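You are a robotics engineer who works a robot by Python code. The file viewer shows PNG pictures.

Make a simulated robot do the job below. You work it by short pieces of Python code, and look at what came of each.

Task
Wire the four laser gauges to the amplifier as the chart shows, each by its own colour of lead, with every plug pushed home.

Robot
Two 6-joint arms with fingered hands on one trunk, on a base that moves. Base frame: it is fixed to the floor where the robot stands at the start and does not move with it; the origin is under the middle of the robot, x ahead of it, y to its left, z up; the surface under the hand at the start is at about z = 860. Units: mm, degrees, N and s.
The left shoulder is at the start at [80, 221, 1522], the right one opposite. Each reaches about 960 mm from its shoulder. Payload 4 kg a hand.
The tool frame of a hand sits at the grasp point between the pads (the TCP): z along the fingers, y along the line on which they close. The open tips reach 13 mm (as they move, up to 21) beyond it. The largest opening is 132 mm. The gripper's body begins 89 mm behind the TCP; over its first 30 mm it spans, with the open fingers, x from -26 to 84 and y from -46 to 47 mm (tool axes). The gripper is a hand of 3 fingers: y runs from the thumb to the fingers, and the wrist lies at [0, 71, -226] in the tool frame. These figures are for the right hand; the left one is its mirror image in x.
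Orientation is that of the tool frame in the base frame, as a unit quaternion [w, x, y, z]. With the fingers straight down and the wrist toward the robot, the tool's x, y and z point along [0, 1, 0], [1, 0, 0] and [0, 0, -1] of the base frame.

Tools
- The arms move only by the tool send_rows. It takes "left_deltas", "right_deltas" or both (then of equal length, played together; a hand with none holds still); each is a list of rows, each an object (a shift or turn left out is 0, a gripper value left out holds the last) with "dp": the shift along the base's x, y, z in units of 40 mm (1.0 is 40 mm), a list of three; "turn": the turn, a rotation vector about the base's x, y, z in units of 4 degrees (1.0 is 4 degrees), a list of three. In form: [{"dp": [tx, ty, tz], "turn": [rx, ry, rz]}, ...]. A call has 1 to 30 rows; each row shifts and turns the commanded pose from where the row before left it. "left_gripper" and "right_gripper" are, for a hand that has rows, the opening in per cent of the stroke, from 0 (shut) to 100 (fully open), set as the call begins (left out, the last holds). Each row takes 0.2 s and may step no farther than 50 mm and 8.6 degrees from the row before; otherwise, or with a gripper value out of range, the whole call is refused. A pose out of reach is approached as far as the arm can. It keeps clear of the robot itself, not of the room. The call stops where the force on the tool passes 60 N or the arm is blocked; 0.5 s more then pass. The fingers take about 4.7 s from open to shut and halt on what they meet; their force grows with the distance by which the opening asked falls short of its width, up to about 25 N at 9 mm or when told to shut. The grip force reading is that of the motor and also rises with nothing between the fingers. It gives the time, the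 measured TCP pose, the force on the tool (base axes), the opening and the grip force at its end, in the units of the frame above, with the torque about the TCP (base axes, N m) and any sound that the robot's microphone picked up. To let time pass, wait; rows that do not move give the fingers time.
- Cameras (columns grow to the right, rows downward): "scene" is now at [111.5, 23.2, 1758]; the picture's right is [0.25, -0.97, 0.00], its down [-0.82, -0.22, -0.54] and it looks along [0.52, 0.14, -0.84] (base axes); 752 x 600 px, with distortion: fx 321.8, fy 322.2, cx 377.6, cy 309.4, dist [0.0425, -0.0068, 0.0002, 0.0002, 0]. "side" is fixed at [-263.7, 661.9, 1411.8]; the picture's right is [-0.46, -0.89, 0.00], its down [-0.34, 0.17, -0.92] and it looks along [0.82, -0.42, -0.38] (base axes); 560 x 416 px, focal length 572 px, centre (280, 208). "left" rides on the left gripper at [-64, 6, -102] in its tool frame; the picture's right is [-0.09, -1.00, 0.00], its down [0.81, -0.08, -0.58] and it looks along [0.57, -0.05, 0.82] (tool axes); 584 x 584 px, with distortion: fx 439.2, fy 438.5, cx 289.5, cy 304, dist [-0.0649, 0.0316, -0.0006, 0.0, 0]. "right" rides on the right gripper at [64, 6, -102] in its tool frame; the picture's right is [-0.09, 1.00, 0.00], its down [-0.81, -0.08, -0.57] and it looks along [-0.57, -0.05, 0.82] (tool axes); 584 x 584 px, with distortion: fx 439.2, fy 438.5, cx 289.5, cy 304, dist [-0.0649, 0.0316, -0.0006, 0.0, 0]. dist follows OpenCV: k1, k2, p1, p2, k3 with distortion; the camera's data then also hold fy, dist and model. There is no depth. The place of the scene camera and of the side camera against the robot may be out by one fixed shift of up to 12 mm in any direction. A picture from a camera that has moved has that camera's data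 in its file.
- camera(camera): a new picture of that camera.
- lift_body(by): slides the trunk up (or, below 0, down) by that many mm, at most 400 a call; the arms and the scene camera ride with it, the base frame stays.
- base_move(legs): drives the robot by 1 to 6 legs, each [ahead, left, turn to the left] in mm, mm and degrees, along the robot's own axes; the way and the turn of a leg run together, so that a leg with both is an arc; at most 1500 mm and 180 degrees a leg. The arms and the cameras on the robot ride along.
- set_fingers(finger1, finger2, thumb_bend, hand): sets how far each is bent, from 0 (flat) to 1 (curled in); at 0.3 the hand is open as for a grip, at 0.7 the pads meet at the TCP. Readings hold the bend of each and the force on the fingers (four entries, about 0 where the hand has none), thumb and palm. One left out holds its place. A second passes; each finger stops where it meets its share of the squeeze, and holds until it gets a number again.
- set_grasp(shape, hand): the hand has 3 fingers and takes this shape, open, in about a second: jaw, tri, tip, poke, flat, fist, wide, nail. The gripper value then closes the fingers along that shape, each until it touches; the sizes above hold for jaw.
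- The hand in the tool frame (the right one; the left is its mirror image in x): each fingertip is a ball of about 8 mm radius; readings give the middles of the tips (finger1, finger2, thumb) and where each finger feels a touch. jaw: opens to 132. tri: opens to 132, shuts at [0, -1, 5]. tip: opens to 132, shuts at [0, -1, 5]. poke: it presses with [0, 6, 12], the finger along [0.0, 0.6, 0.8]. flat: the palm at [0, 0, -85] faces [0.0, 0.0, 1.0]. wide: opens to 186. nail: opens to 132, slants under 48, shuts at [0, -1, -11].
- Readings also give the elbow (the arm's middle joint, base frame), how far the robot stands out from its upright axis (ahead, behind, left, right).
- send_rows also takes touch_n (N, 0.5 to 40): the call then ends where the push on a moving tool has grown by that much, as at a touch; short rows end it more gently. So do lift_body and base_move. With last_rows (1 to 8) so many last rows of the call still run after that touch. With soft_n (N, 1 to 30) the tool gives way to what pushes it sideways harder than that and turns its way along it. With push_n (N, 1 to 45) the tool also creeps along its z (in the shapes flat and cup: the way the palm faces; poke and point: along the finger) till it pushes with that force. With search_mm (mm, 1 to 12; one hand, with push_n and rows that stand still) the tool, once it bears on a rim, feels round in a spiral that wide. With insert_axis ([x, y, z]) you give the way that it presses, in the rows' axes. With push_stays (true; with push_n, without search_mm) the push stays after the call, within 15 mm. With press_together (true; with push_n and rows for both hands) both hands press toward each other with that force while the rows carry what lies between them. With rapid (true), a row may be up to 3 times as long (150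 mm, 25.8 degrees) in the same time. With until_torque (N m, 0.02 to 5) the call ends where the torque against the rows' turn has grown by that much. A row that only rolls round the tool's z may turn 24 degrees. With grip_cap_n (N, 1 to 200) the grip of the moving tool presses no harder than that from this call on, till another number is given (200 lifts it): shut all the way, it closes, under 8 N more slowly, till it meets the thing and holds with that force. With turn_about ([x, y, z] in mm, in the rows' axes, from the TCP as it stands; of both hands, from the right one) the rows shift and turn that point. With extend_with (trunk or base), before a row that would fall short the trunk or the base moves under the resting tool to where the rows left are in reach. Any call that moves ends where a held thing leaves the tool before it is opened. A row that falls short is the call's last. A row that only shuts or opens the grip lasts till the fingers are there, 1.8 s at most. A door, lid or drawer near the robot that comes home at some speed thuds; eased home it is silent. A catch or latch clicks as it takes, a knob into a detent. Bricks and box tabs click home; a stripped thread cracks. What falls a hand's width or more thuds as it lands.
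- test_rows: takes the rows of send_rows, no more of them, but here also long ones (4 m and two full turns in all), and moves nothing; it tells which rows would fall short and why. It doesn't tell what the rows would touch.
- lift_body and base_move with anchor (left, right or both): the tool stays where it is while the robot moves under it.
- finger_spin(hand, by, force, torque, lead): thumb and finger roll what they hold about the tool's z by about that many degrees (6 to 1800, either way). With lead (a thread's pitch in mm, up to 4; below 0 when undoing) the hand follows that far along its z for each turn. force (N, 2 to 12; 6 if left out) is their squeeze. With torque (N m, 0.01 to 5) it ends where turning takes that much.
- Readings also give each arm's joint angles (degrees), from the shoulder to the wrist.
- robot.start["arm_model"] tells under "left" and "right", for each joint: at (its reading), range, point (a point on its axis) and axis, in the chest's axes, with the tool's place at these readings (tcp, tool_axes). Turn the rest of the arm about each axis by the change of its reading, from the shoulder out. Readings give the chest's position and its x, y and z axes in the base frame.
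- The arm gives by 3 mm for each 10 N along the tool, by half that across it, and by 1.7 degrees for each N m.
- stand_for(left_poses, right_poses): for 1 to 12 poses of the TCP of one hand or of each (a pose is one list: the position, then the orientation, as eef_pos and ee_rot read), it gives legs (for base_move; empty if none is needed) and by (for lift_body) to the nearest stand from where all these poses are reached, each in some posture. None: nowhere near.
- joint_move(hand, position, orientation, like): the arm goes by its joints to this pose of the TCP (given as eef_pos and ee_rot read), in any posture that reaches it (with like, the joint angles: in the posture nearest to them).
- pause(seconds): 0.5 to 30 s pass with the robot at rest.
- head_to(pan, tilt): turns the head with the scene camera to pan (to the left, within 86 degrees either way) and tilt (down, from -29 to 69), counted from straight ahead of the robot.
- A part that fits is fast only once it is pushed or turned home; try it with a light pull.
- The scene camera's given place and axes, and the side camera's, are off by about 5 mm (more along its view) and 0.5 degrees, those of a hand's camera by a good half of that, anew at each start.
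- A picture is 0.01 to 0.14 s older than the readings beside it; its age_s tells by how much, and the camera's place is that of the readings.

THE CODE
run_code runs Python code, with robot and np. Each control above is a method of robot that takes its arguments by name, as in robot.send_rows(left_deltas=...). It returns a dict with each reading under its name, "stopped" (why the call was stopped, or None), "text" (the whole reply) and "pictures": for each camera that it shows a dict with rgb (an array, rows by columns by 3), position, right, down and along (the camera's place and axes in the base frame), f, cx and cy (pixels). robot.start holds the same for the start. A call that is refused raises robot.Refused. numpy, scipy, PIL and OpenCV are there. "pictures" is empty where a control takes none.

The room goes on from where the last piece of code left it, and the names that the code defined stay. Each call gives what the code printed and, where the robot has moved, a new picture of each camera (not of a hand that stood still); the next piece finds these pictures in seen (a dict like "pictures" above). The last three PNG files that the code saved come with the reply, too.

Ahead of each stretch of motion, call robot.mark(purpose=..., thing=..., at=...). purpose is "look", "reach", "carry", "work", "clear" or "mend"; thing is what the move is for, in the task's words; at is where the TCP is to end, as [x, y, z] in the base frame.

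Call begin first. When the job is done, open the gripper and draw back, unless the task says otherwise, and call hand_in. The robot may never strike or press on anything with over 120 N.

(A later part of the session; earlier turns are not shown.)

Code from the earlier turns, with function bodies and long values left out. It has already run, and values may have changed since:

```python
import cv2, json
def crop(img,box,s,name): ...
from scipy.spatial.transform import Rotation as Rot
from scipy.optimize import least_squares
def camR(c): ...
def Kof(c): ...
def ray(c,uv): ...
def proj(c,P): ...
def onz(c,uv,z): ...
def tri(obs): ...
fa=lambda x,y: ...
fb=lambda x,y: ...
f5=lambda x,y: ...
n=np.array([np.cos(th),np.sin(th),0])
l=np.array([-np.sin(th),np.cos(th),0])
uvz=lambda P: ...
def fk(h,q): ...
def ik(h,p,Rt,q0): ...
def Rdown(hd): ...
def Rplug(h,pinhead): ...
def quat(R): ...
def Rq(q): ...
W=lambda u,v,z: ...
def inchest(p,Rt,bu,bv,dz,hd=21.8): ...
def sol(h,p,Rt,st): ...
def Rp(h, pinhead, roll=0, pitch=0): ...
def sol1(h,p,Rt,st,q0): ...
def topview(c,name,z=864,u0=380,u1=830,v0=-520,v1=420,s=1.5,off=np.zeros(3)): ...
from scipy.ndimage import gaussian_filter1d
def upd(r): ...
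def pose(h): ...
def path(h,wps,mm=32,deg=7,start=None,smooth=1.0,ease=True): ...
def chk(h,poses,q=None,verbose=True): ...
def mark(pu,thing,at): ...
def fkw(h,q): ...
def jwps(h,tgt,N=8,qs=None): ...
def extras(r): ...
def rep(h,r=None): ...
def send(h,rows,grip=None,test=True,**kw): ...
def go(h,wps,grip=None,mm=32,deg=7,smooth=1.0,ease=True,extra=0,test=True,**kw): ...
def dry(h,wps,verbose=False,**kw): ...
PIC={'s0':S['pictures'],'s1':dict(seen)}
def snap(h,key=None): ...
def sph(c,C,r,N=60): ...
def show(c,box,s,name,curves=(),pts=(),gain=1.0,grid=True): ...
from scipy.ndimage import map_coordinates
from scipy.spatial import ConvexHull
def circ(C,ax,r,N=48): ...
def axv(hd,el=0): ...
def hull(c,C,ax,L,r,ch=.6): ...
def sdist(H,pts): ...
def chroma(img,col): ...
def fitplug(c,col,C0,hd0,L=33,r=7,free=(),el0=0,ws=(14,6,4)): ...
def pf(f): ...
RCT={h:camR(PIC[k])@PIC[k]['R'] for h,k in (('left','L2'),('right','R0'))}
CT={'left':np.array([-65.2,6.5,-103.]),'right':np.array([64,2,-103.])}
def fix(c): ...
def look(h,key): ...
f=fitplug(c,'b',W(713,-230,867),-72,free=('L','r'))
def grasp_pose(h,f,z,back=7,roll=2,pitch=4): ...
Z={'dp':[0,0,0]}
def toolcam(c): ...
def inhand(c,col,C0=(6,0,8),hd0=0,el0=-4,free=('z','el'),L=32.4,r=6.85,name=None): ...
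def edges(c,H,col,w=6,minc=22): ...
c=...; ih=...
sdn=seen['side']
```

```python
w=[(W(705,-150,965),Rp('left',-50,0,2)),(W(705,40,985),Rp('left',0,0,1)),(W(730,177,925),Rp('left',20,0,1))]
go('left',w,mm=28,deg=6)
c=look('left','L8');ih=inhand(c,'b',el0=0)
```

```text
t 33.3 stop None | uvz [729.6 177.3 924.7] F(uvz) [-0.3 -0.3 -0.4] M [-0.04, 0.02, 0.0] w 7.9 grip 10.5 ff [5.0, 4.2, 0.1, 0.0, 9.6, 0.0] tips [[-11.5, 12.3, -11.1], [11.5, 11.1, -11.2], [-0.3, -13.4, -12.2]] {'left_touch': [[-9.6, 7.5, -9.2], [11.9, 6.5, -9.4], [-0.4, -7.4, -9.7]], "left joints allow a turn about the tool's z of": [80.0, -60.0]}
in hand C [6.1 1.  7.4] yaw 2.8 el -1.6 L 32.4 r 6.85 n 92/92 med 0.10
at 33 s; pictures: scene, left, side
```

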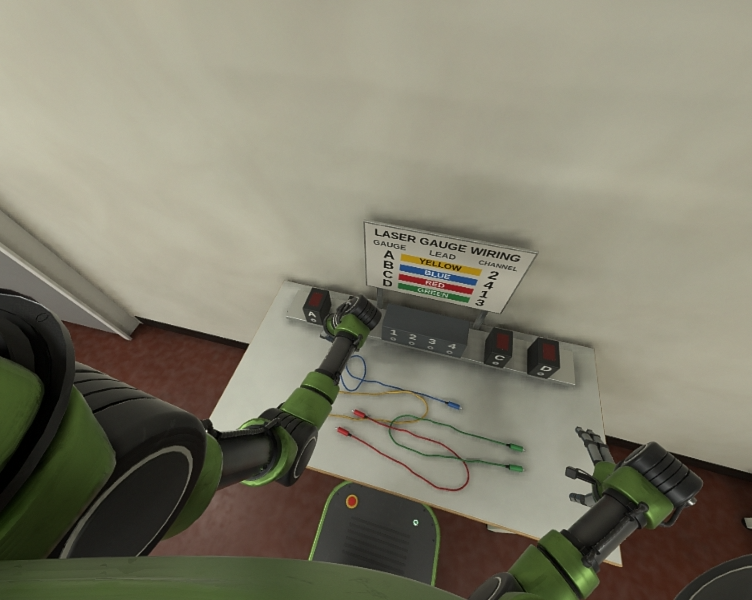

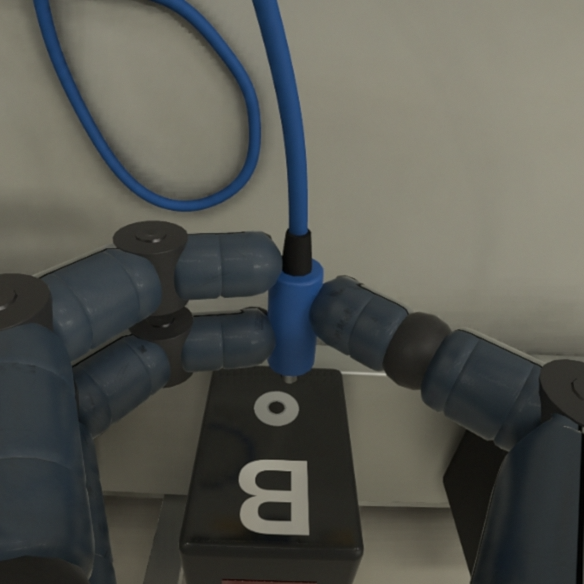

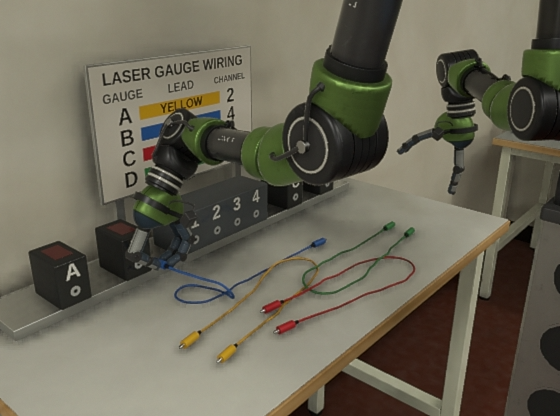

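```python
def onu(c,uv,u):
    o,d=ray(c,uv);return o+d*(u-o@n)/(d@n)
def ring_edges(c,C,r,w,sign=1):
    f=cv2.GaussianBlur(c['rgb'].astype(np.float32),(0,0),.5);gr=f.mean(2);sat=f.max(2)-f.min(2)
    H=proj(c,circ(C,n,r,72));m=proj(c,C);o=[]
    for i,p in enumerate(H):
        e=H[(i+1)%72]-H[i-1];nn=np.array([e[1],-e[0]]);nn/=np.linalg.norm(nn)
        if nn@(p-m)<0:nn=-nn
        d=np.arange(-w-2.5,w+2.51,.25);Q=p+d[:,None]*nn
        v=map_coordinates(gr,[Q[:,1],Q[:,0]],order=1)*sign;g=-gaussian_filter1d(v,2.5,order=1);j=10+np.argmax(g[10:-10])
        st=map_coordinates(sat,[Q[:,1],Q[:,0]],order=1)
        if j in (10,len(d)-11) or v[j-8]-v[j+8]<18 or st[j-10:j+11].max()>24: continue
        dd=.5*(g[j-1]-g[j+1])/(g[j-1]-2*g[j]+g[j+1]-1e-9);o.append(Q[j]+nn*.25*dd)
    return np.array(o)
def ringH(c,C,r):
    uv=proj(c,circ(C,n,r,96));return uv[ConvexHull(uv).vertices]
def fitring(c,C0,r=9,ws=(4,2,1.5)):
    x=uvz(C0)
    for k,w in enumerate(ws):
        E=ring_edges(c,W(*x),r,w)
        s=least_squares(lambda x:sdist(ringH(c,W(*x),r),E),x,loss='cauchy',f_scale=w/5);x=s.x
    return dict(C=W(*x),E=E,med=float(np.median(abs(s.fun))),H=ringH(c,W(*x),r))
for rr in (8.5,9,9.5):
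    for k,uv in (('L1',(308.5,343.5)),('L8',(276,408))):
        g=fitring(PIC[k],onu(PIC[k],uv,805),rr);print(rr,k,uvz(g['C']),len(g['E']),round(g['med'],2))
    g=fitring(PIC['L2'],onu(PIC['L2'],(420,446),805),rr);print(rr,'C',uvz(g['C']),len(g['E']),round(g['med'],2))
c=PIC['L8'];g=fitring(c,onu(c,(276,408),805),9);d,F=toolcam(c);ax=axv(ih['hd'],ih['el'])
show(c,(235,345,325,440),10,'a.png',[g['H'],ringH(c,g['C'],3.2),sph(d,ih['C']+ax*(16.2+7.5),2.5)],gain=1.6)
```

```text
8.5 L1 [789.3 176.  923.4] 72 0.04
8.5 L8 [793.9 176.3 915.9] 72 0.05
8.5 C [ 797.5 -270.6  916.7] 72 0.06
9 L1 [798.9 176.4 912.1] 72 0.04
9 L8 [801.5 176.5 909.4] 72 0.04
9 C [ 803.8 -280.4  909.4] 72 0.06
9.5 L1 [808.6 176.8 900.8] 72 0.04
9.5 L8 [809.2 176.7 902.9] 72 0.04
9.5 C [ 810.1 -290.1  902. ] 72 0.06
at 33 s; pictures: a.png
```

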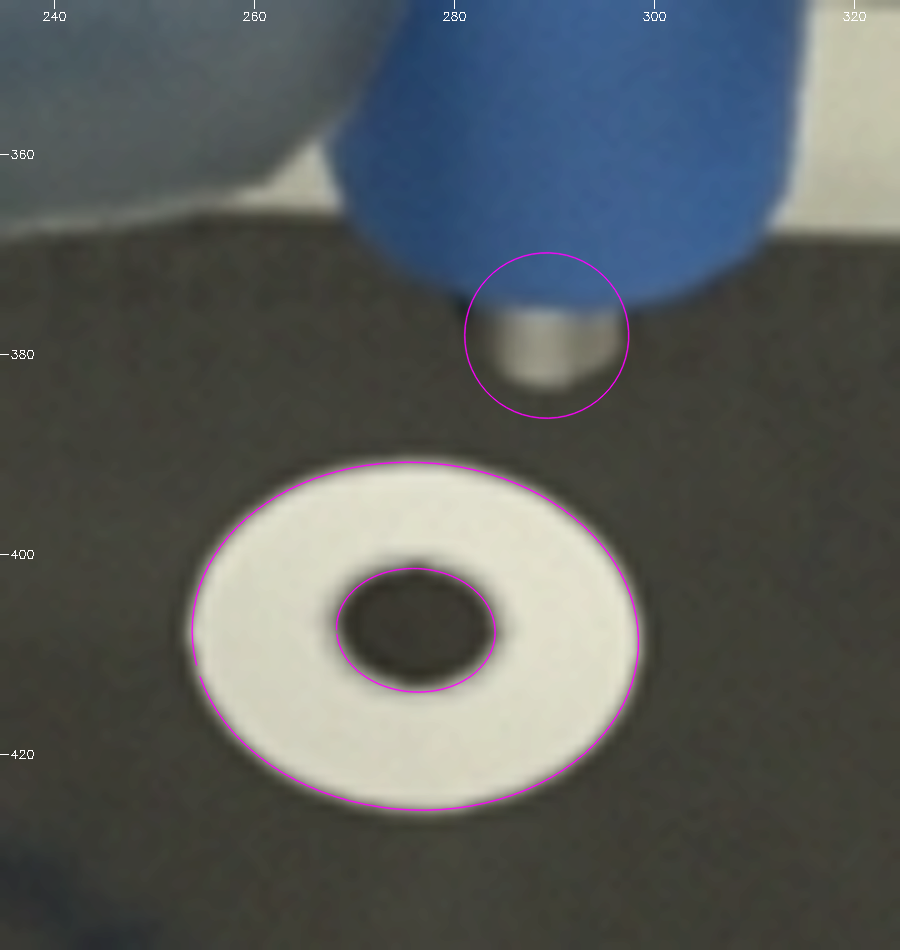

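```python
PIN=9.
def ins_pose(h,ih,Sk,gap,roll=0,el=0):
    R=Rp(h,21.8,roll);a=R@ih['at'];t=axv(21.8,el);k=np.cross(a,t)
    R=Rot.from_rotvec(k/ (np.linalg.norm(k)+1e-12)*np.arcsin(np.linalg.norm(k))).as_matrix()@R
    return Sk-n*gap-R@(ih['Ct']+ih['at']*(16.2+PIN)),R
def tipw(c,ih):
    a=c['R']@ih['at'];p=c['tcp']+c['R']@(ih['Ct']+ih['at']*(16.2+PIN))
    print('pin tip',uvz(p),'yaw %.1f el %.1f'%(np.degrees(np.arctan2(a@l,a@n)),np.degrees(np.arcsin(a[2]))));return p
SB=W(805.2,176.6,906.3)
go('left',[ins_pose('left',ih,SB,14)],mm=14,grip=0,grip_cap_n=22)
c=look('left','L9');ih=inhand(c,'b',el0=0);tipw(c,ih)
for rr in (9,9.25,9.5):
    g=fitring(c,SB,rr);print(rr,uvz(g['C']),len(g['E']),g['med'])
show(c,(220,320,360,480),6,'a.png',[g['H']],gain=1.6)
```

```text
t 34.8 stop None | uvz [758.5 176.2 896.9] F(uvz) [-0.4 -0.4 -0.5] M [-0.01, 0.0, -0.01] w 7.6 grip 15.4 ff [6.5, 5.1, 0.0, 0.0, 12.1, 0.0] tips [[-11.5, 12.3, -11.1], [11.5, 11.1, -11.2], [-0.3, -13.4, -12.2]] {'left_touch': [[-9.8, 6.9, -10.1], [10.6, 5.5, -9.0], [-0.1, -7.0, -9.7]], "left joints allow a turn about the tool's z of": [80.0, -270.0]}
in hand C [6.1 1.  7.6] yaw 2.9 el -2.5 L 32.4 r 6.85 n 88/88 med 0.12
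pin tip [790.  177.9 904.1] yaw 0.1 el -1.0
9 [801.5 176.2 908.5] 72 0.06723354145134722
9.25 [804.6 176.3 906. ] 72 0.06723280611369521
9.5 [807.7 176.3 903.5] 72 0.06721496943644352
at 35 s; pictures: scene, left, side, a.png
```

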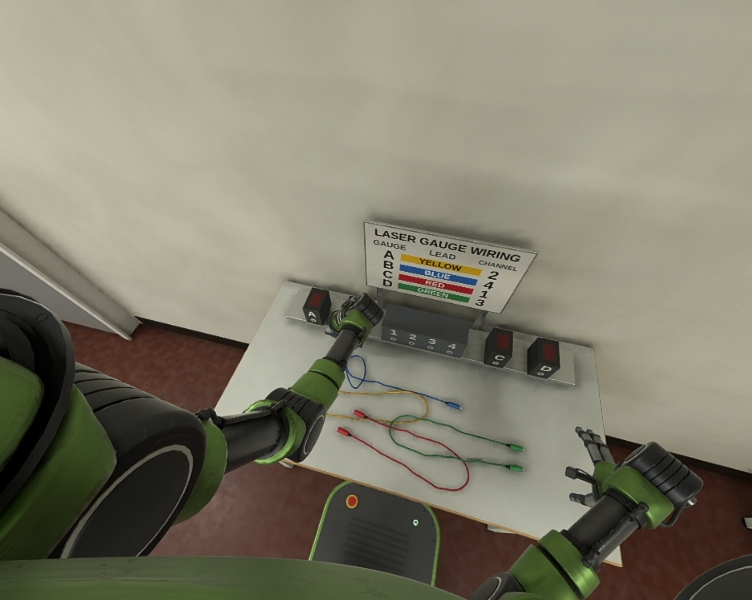

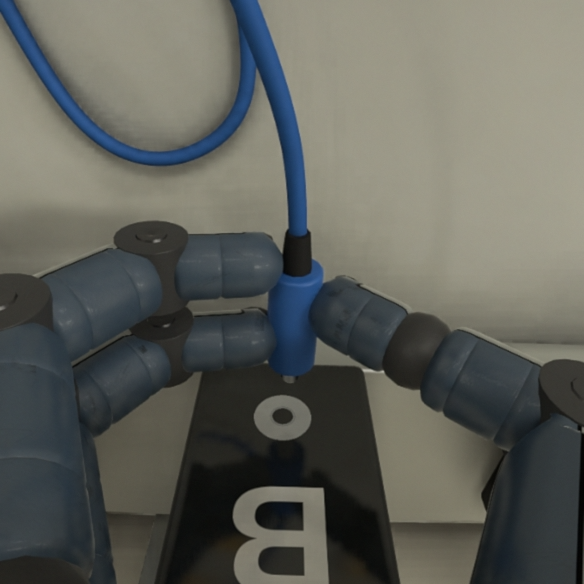

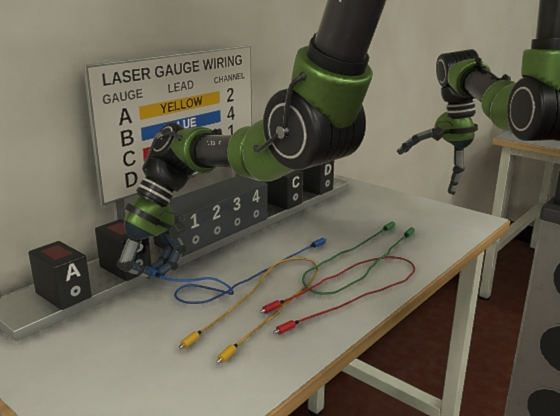

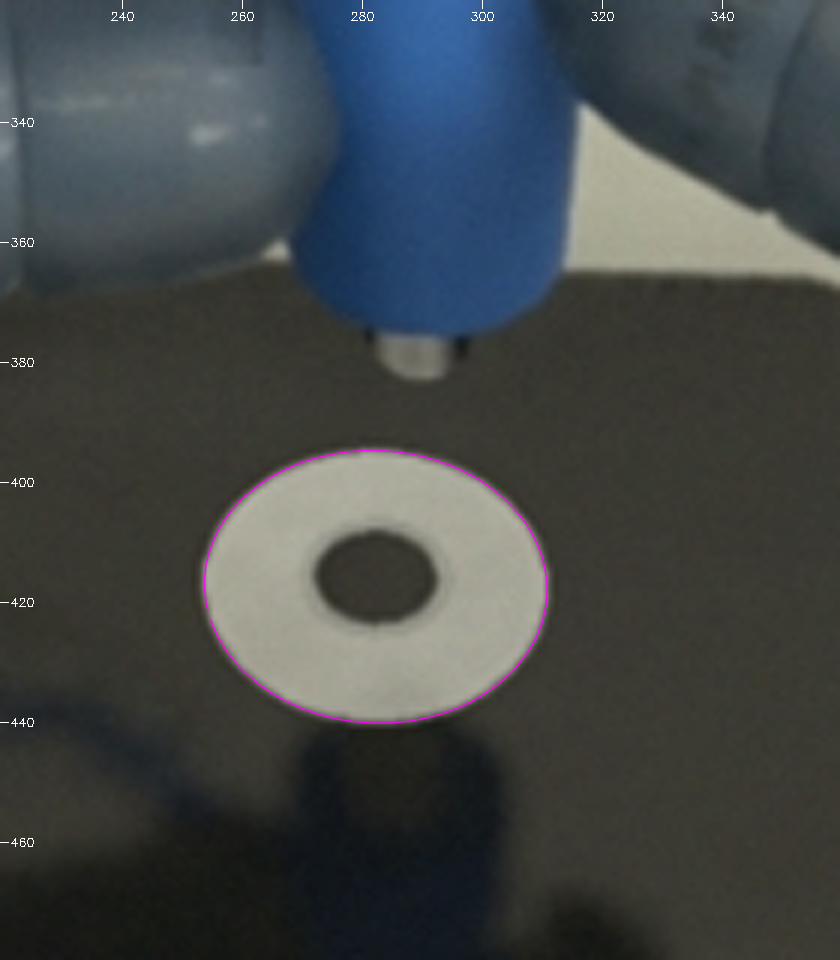

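```python
def avgpic(h,c,N=6):
    d=dict(c);d['rgb']=np.mean([robot.camera(camera=h)['pictures'][h]['rgb'].astype(np.float32) for _ in range(N)],0);return d
ca=avgpic('left',c)
Cw=c['tcp']+c['R']@ih['Ct'];aw=c['R']@ih['at']
cur=[]
for u in (801.5,804.6,807.7):
    Cm=Cw+2*(u-Cw@n)*n;am=aw-2*(aw@n)*n
    H=hull(c,Cm,am,32.4,6.85);cur.append(np.r_[H,H[:1]])
ca['rgb']=np.clip((ca['rgb']-8)*6,0,255).astype(np.uint8)
show(ca,(245,410,325,510),9,'a.png',cur);show(ca,(245,410,325,510),9,'b.png')
```

```text
at 35 s; pictures: a.png, b.png
```

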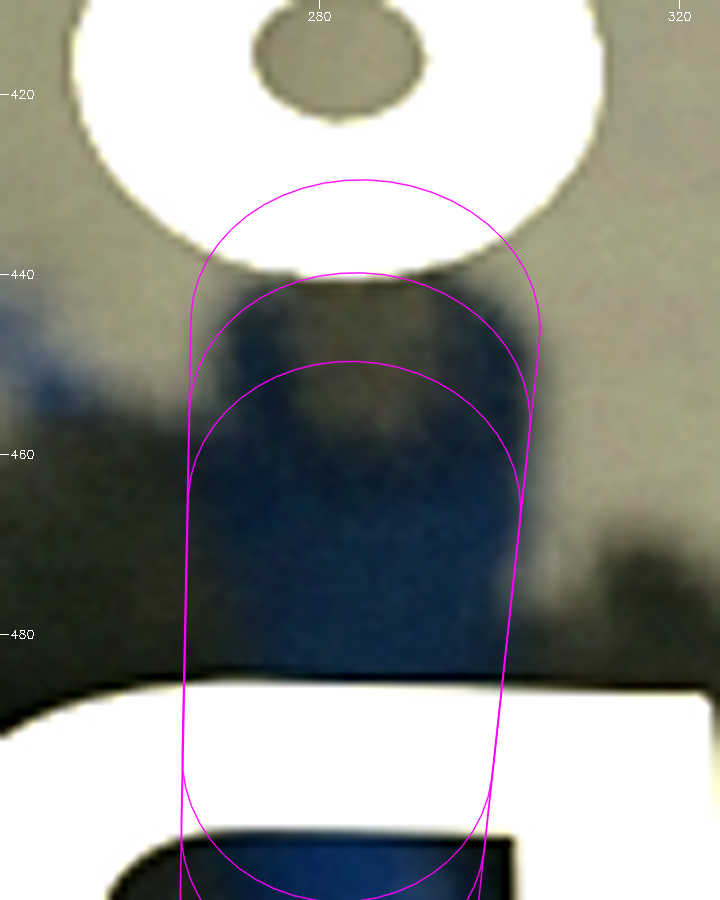

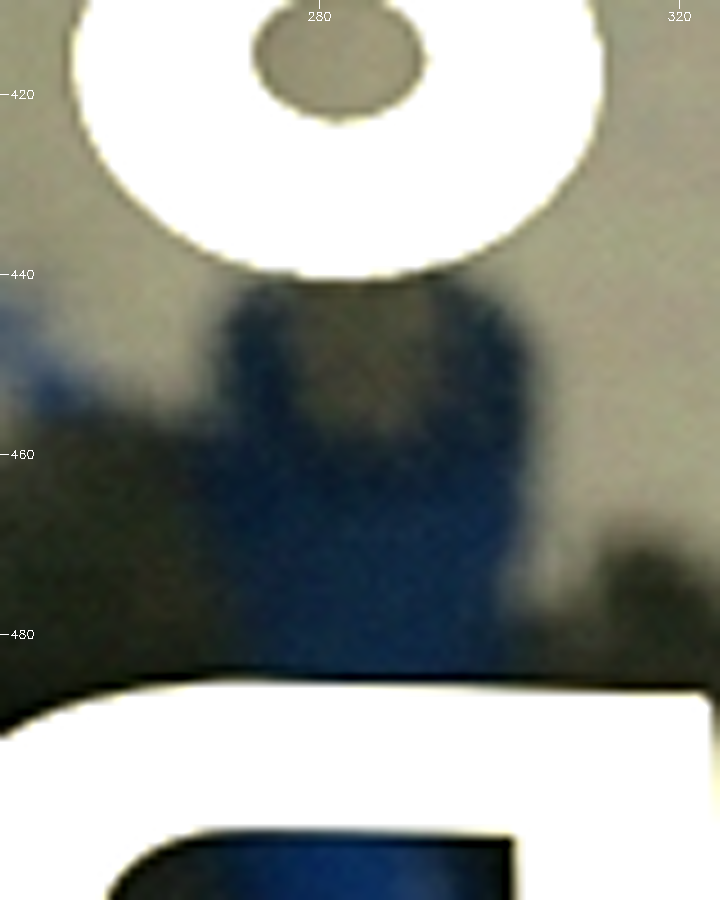

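```python
RR={'left':9.15,'right':9.15}
SB=fitring(c,SB,9.15)['C']-l*.2
go('left',[ins_pose('left',ih,SB,4)],mm=6)
c=look('left','L10');ih=inhand(c,'b',el0=0);p=tipw(c,ih);g=fitring(c,SB,9.15);print(uvz(g['C']),len(g['E']),'off',uvz(g['C']-p))
show(c,(220,320,360,480),6,'a.png',[g['H']],gain=1.6)
```

```text
t 35.8 stop None | uvz [766.9 175.  901.1] F(uvz) [-0.2  0.2 -0.5] M [-0.02, -0.01, 0.01] w 7.6 grip 15.0 ff [6.4, 5.1, 0.1, 0.1, 12.2, 0.0] tips [[-11.5, 12.3, -11.1], [11.5, 11.1, -11.2], [-0.3, -13.4, -12.2]] {'left_touch': [[-8.7, 7.0, -9.4], [10.9, 5.2, -9.4], [0.1, -7.6, -9.7]], "left joints allow a turn about the tool's z of": [80.0, -270.0]}
in hand C [5.8 0.9 7.9] yaw 3.2 el -3.1 L 32.4 r 6.85 n 87/87 med 0.13
pin tip [798.1 175.  908.2] yaw 0.3 el -0.6
[802.5 176.2 907.9] 58 off [ 4.5  1.2 -0.3]
at 36 s; pictures: scene, left, side, a.png
```

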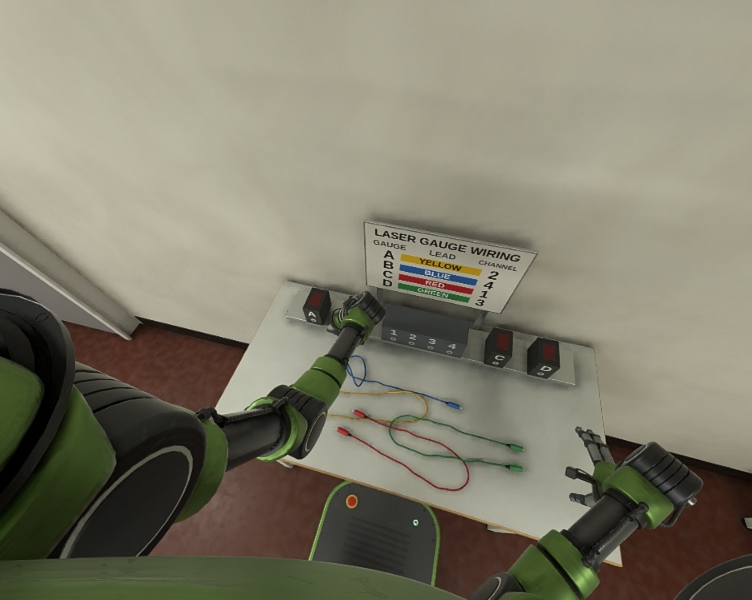

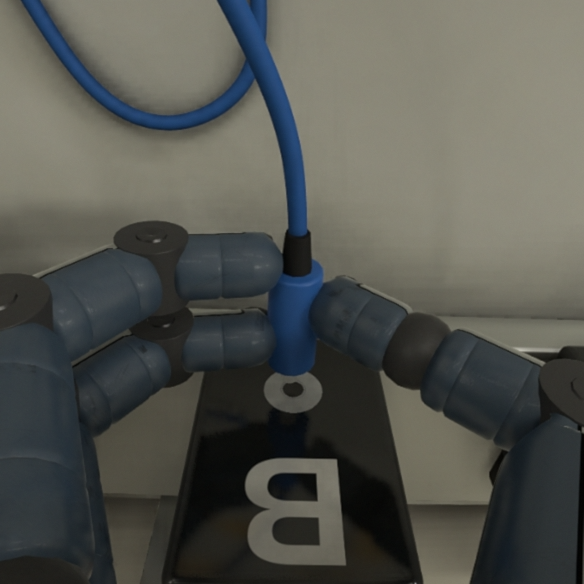

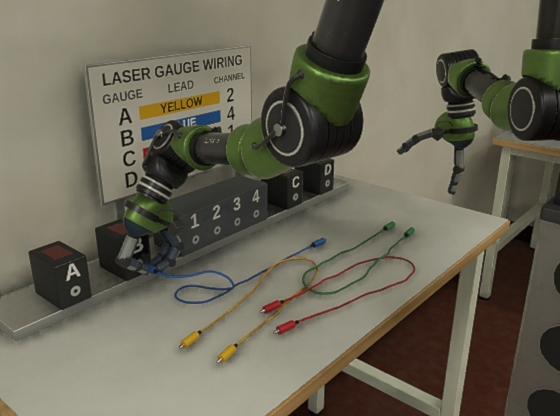

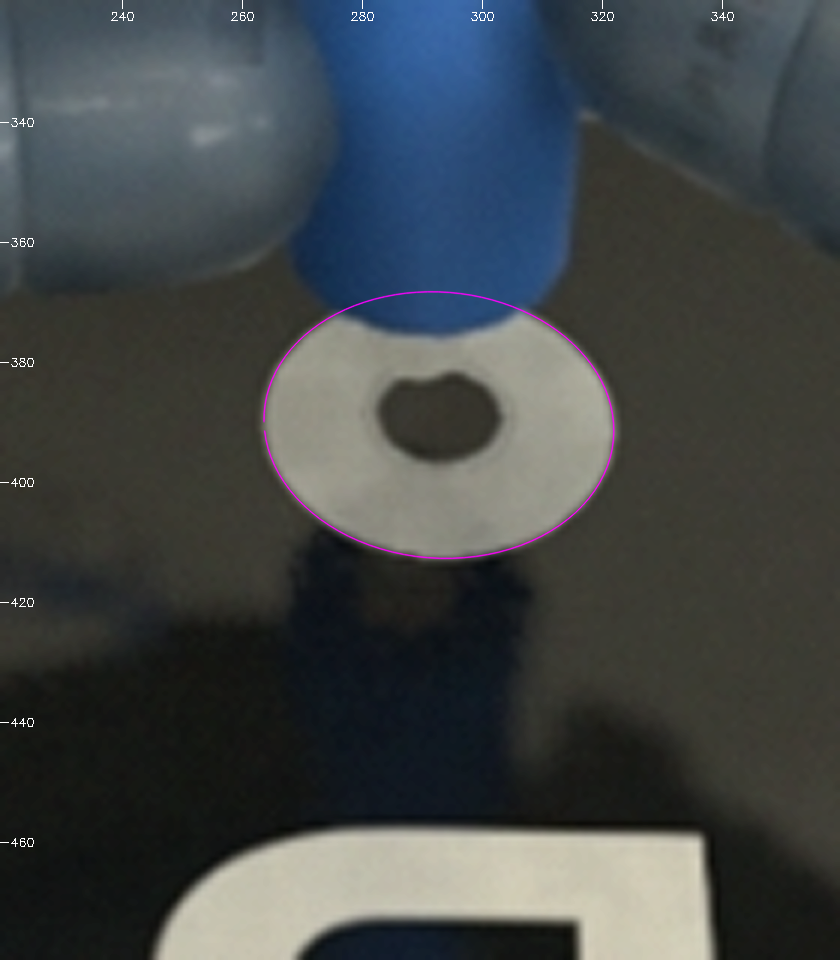

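```python
row=lambda u,v=0,z=0:{'dp':[float(x) for x in W(u,v,z)/40]}
mark('work','blue plug into gauge B',c['tcp']+n*14)
r=send('left',[row(2.5,1.0,-.2)]+[row(2)]*6,touch_n=6)
def state(h,key,col,Sk,name='a.png'):
    global c,ih
    c=look(h,key);ih=inhand(c,col,C0=ih['C'],hd0=ih['hd'],el0=ih['el'],**DIM[h]);p=tipw(c,ih);cu=[np.r_[ih['H'],ih['H'][:1]]];o=None
    try:
        g=fitring(c,Sk,RR[h]);print('ring',uvz(g['C']),len(g['E']),round(g['med'],2),'off',uvz(g['C']-p));cu.append(g['H']);o=g['C']
    except Exception as e: print('no ring',e)
    show(c,(190,220,400,470),4,name,cu,gain=1.6);return o
DIM={'left':{},'right':{}}
state('left','L11','b',SB);
```

```text
t 37.8 stop stopped in row 7 (left hand): the force on the tool changed by as much as was asked; the commanded pose now lies on the row's line, as far along as the tool got | uvz [776.9 173.6 899.2] F(uvz) [-1.   0.9  0.8] M [0.03, -0.06, 0.0] w 7.5 grip 21.8 ff [10.4, 8.8, 0.0, 0.0, 18.8, 0.0] tips [[-11.5, 12.3, -11.1], [11.5, 11.1, -11.2], [-0.5, -12.4, -12.8]] {'left_touch': [[-8.4, 7.3, -9.2], [9.5, 5.6, -8.9], [-0.4, -6.7, -11.5]], "left joints allow a turn about the tool's z of": [80.0, -270.0], 'stopped in row 7 (left hand)': "the force on the tool changed by as much as was asked; the commanded pose now lies on the row's line, as far along as the tool got"}
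in hand C [5.8 0.9 8.3] yaw 5.3 el -1.8 L 32.4 r 6.85 n 87/87 med 0.11
pin tip [808.5 175.6 908.1] yaw 2.5 el 0.8
ring [804.  175.5 907.8] 46 0.06 off [-4.6 -0.1 -0.3]
at 38 s; pictures: scene, left, side, a.png
```

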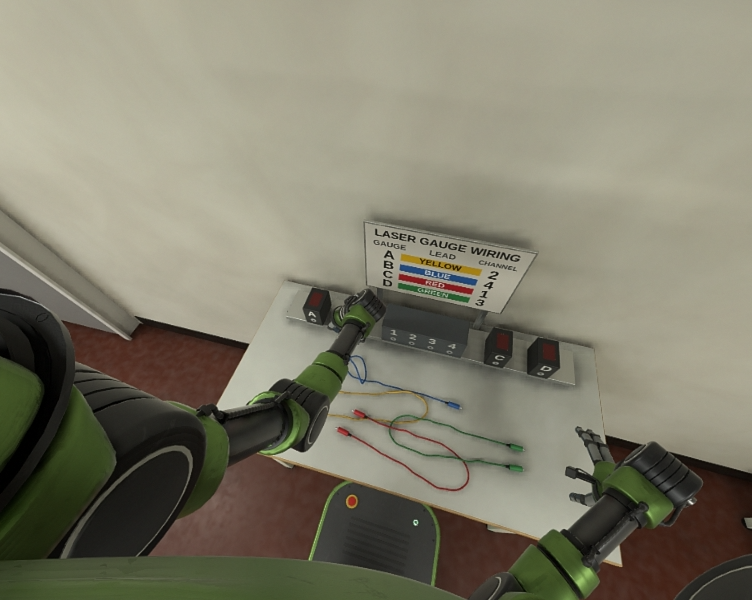

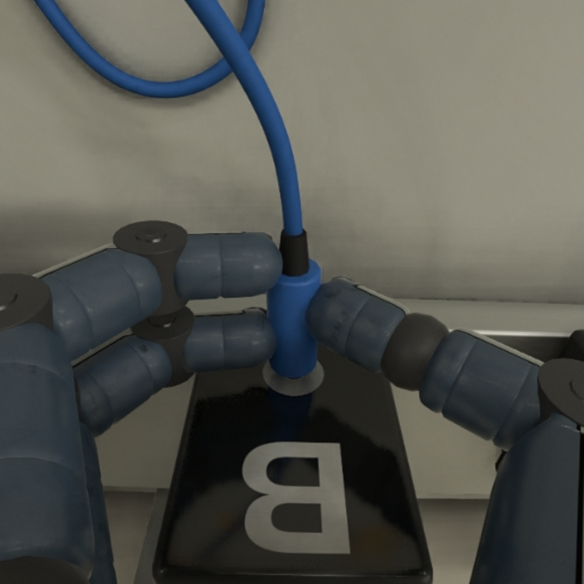

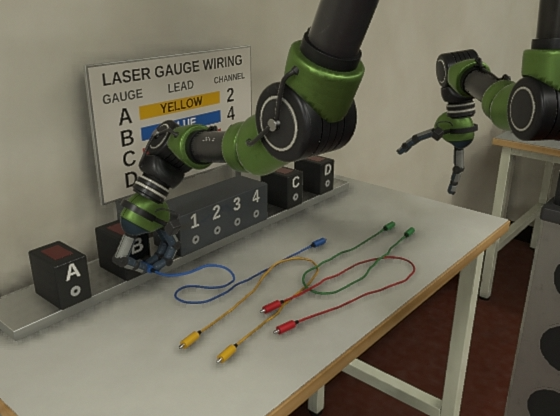

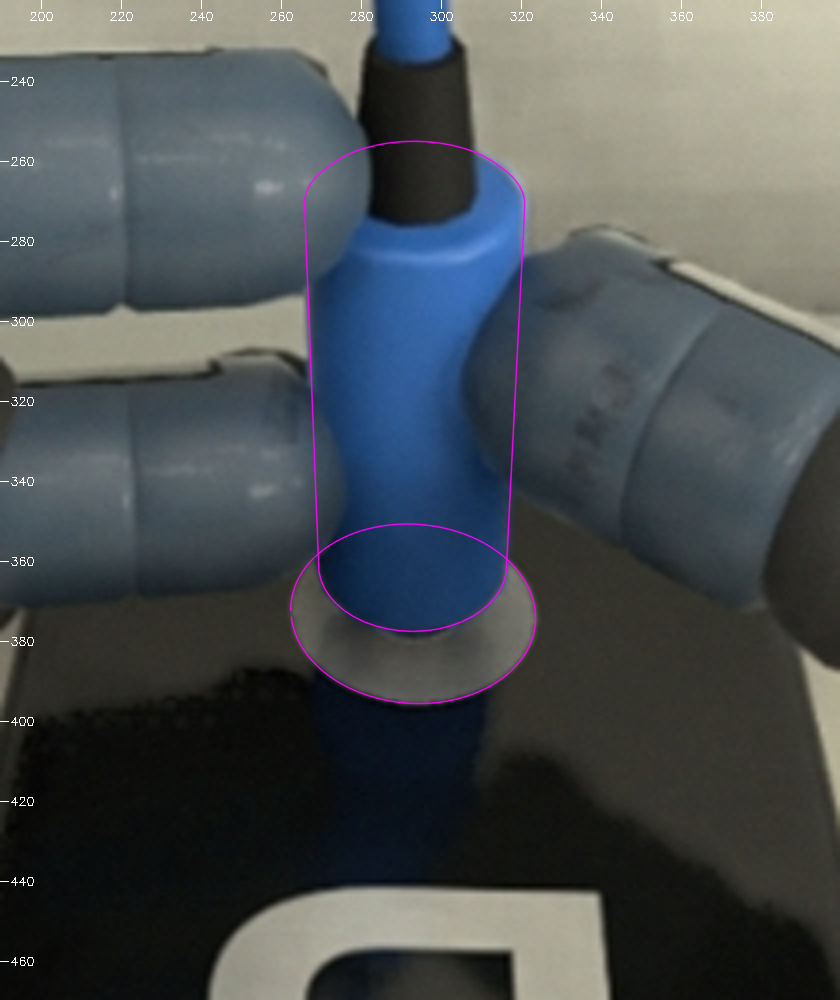

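```python
r=send('left',[row(1,.3),row(1,.3)]+[row(1)]*7,touch_n=22)
state('left','L12','b',SB);
```

```text
t 40.1 stop None | uvz [781.  174.8 899.2] F(uvz) [-9.1 -1.   1.4] M [0.02, -0.11, -0.05] w 7.6 grip 21.6 ff [12.2, 10.2, 0.0, 0.1, 18.1, 0.0] tips [[-11.5, 12.3, -11.1], [11.5, 11.1, -11.2], [-0.5, -12.4, -12.8]] {'left_touch': [[-8.5, 7.7, -9.2], [10.5, 5.9, -9.3], [-1.1, -5.9, -10.6]], "left joints allow a turn about the tool's z of": [80.0, -270.0], 'heard': 'snap'}
in hand C [5.3 0.6 8.5] yaw 3.8 el -2.1 L 32.4 r 6.85 n 52/52 med 0.08
pin tip [811.9 175.5 907.9] yaw 0.9 el 0.2
ring [802.9 175.3 908. ] 40 0.07 off [-8.9 -0.2  0.1]
at 40 s; pictures: scene, left, side, a.png
```

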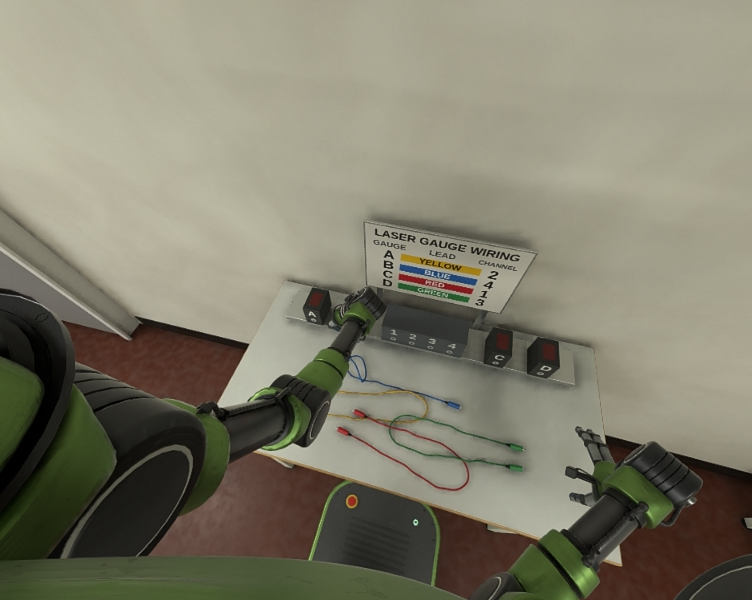

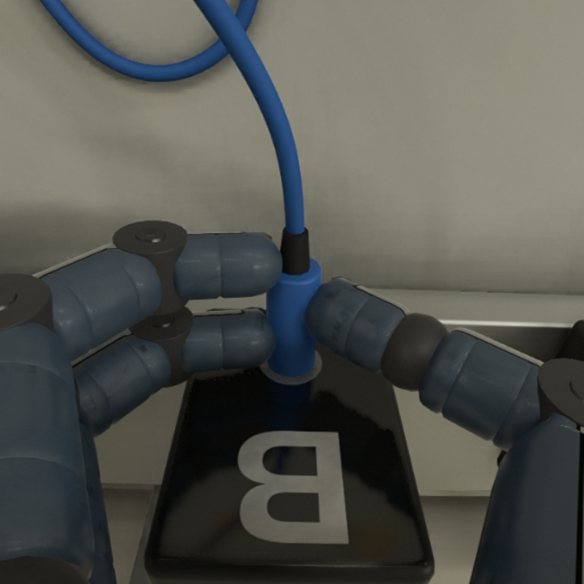

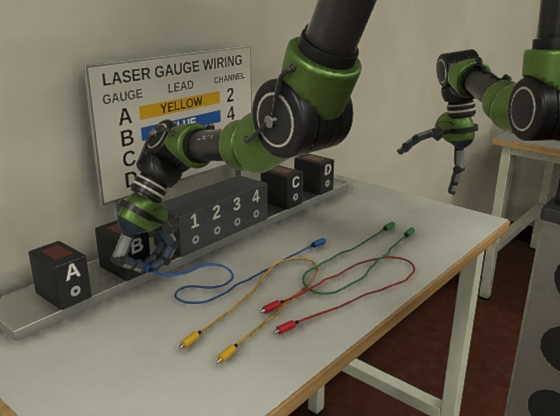

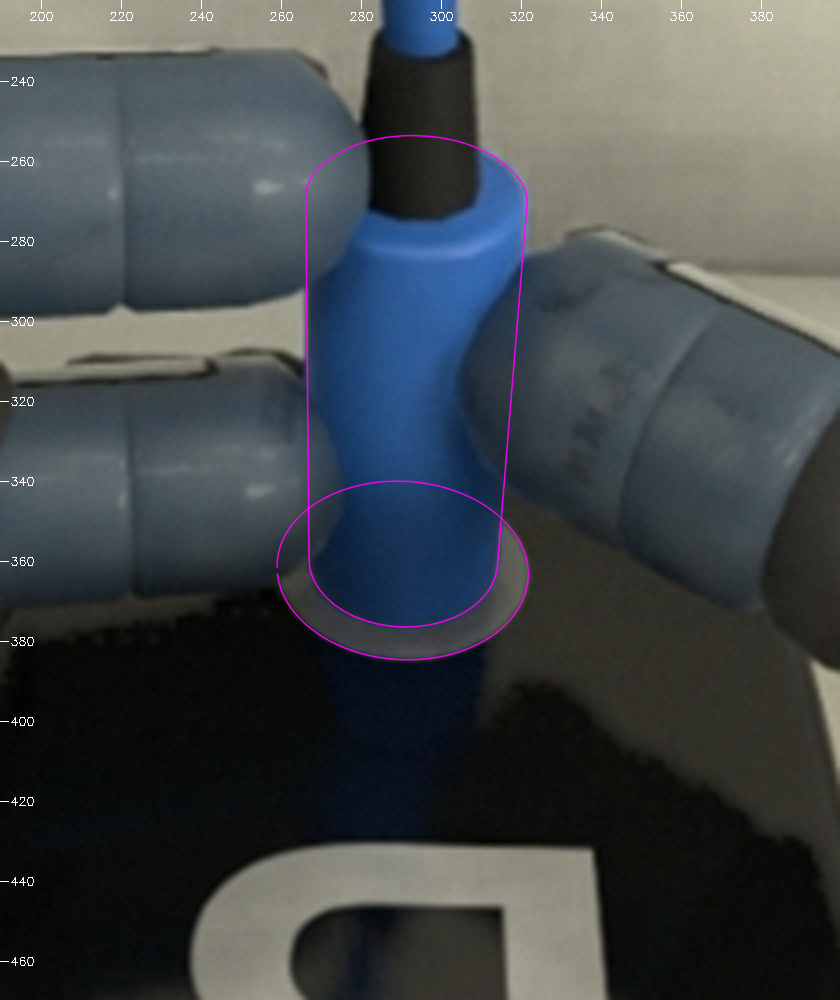

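```python
r=send('left',[row(-1)]*3+[row(-.6)]*5,touch_n=11)
state('left','L13','b',SB);
```

```text
t 41.9 stop None | uvz [781.6 176.3 899.1] F(uvz) [ 1.5 -0.6  0. ] M [0.04, -0.01, -0.03] w 7.4 grip 15.5 ff [7.4, 6.4, 0.0, 0.0, 12.4, 0.0] tips [[-11.5, 12.3, -11.1], [11.5, 11.1, -11.2], [0.2, -12.0, -12.7]] {'left_touch': [[-8.2, 6.9, -8.8], [11.3, 6.0, -9.0], [-1.1, -6.3, -9.1]], "left joints allow a turn about the tool's z of": [80.0, -270.0]}
in hand C [6.1 0.9 7.5] yaw 3.7 el -2.9 L 32.4 r 6.85 n 60/60 med 0.08
pin tip [812.8 176.5 907.1] yaw 0.8 el -0.3
ring [803.8 176.4 907.3] 40 0.06 off [-9.1 -0.1  0.2]
at 42 s; pictures: scene, side, a.png
```

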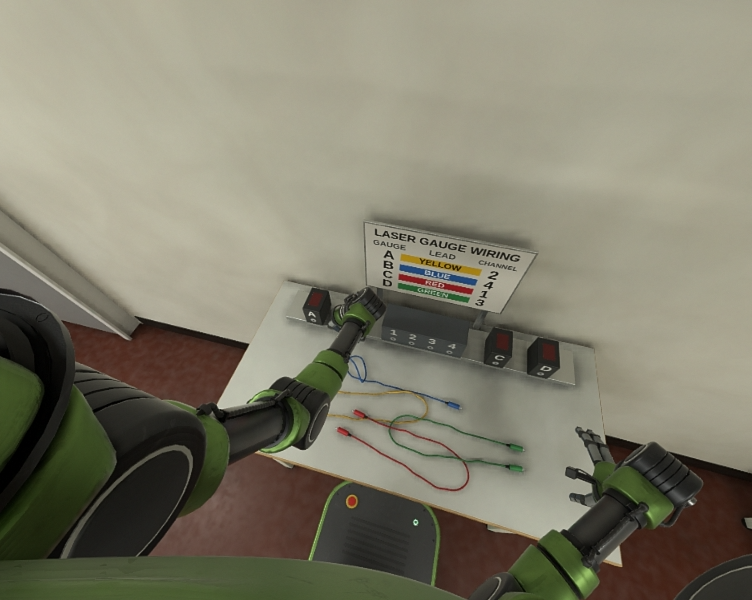

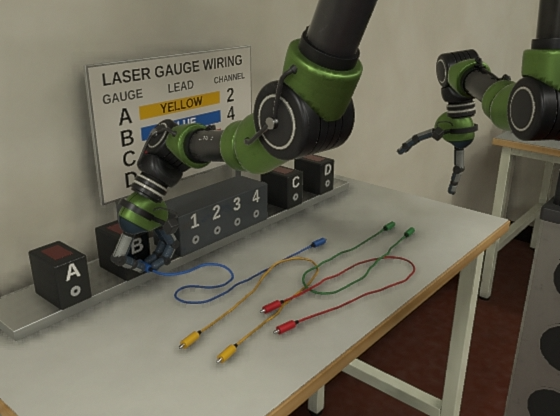

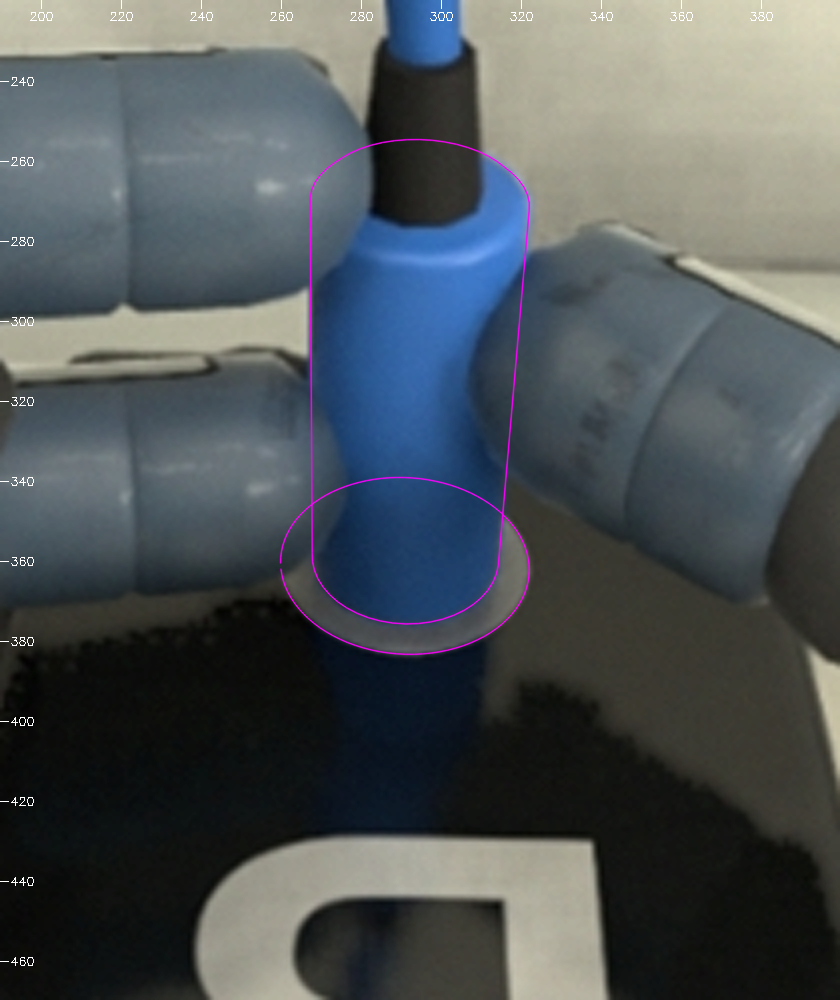

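```python
r=send('left',[row(-.7)]*2,touch_n=4)
o=state('left','L14','b',SB);depth=(tipw(c,ih)-o)@n
if depth>8.3 and np.array(r['left_force'])@n>2:
    p,R=pose('left');up=p+W(-35,5,55);mark('clear','blue plug in gauge B',up)
    send('left',[Z],grip=21,test=False)
    go('left',[(p+W(-6,0,25),R),(up,Rp('left',28))],mm=20)
    c=look('left','L15');topview(snap('scene'),'a.png',off=W(11,0,0))
```

```text
t 42.8 stop None | uvz [781.4 176.  899.3] F(uvz) [ 4.8 -0.2 -0.8] M [-0.03, 0.02, 0.03] w 7.4 grip 21.5 ff [9.2, 8.5, 0.1, 0.0, 17.2, 0.0] tips [[-11.5, 12.3, -11.1], [11.5, 11.1, -11.2], [-1.0, -12.8, -12.2]] {'left_touch': [[-7.7, 6.1, -6.7], [10.1, 5.5, -8.4], [-0.2, -6.2, -10.4]], "left joints allow a turn about the tool's z of": [80.0, -270.0]}
in hand C [6.3 1.  7.5] yaw 4.1 el -3.2 L 32.4 r 6.85 n 51/51 med 0.08
pin tip [812.8 176.6 907.2] yaw 1.2 el -0.7
ring [803.9 176.4 907.3] 40 0.06 off [-9.  -0.2  0.1]
pin tip [812.8 176.6 907.2] yaw 1.2 el -0.7
t 44.8 stop None | uvz [779.4 176.  900.5] F(uvz) [-0.1 -0.4 -0.6] M [-0.01, 0.0, -0.02] w 27.9 grip 0.1 ff [0.0, 0.1, 0.0, 0.1, 0.0, 0.0] tips [[-11.6, 22.0, -10.3], [11.7, 21.6, -10.6], [0.0, -23.0, -11.9]] {'left_mean force': [0.87, -0.19, 0.19], 'right_mean force': [-0.16, 0.13, 0.02], "left joints allow a turn about the tool's z of": [80.0, -270.0]}
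t 46.4 stop None | uvz [745.9 179.8 955.8] F(uvz) [ 0.5  0.1 -0.5] M [-0.01, -0.01, 0.01] w 27.9 grip 0.0 ff [0.1, 0.0, 0.1, 0.0, 0.0, 0.0] tips [[-11.6, 22.0, -10.3], [11.7, 21.6, -10.6], [0.0, -23.0, -11.9]] {"left joints allow a turn about the tool's z of": [80.0, -30.0]}
at 46 s; pictures: scene, left, side, a.png
```

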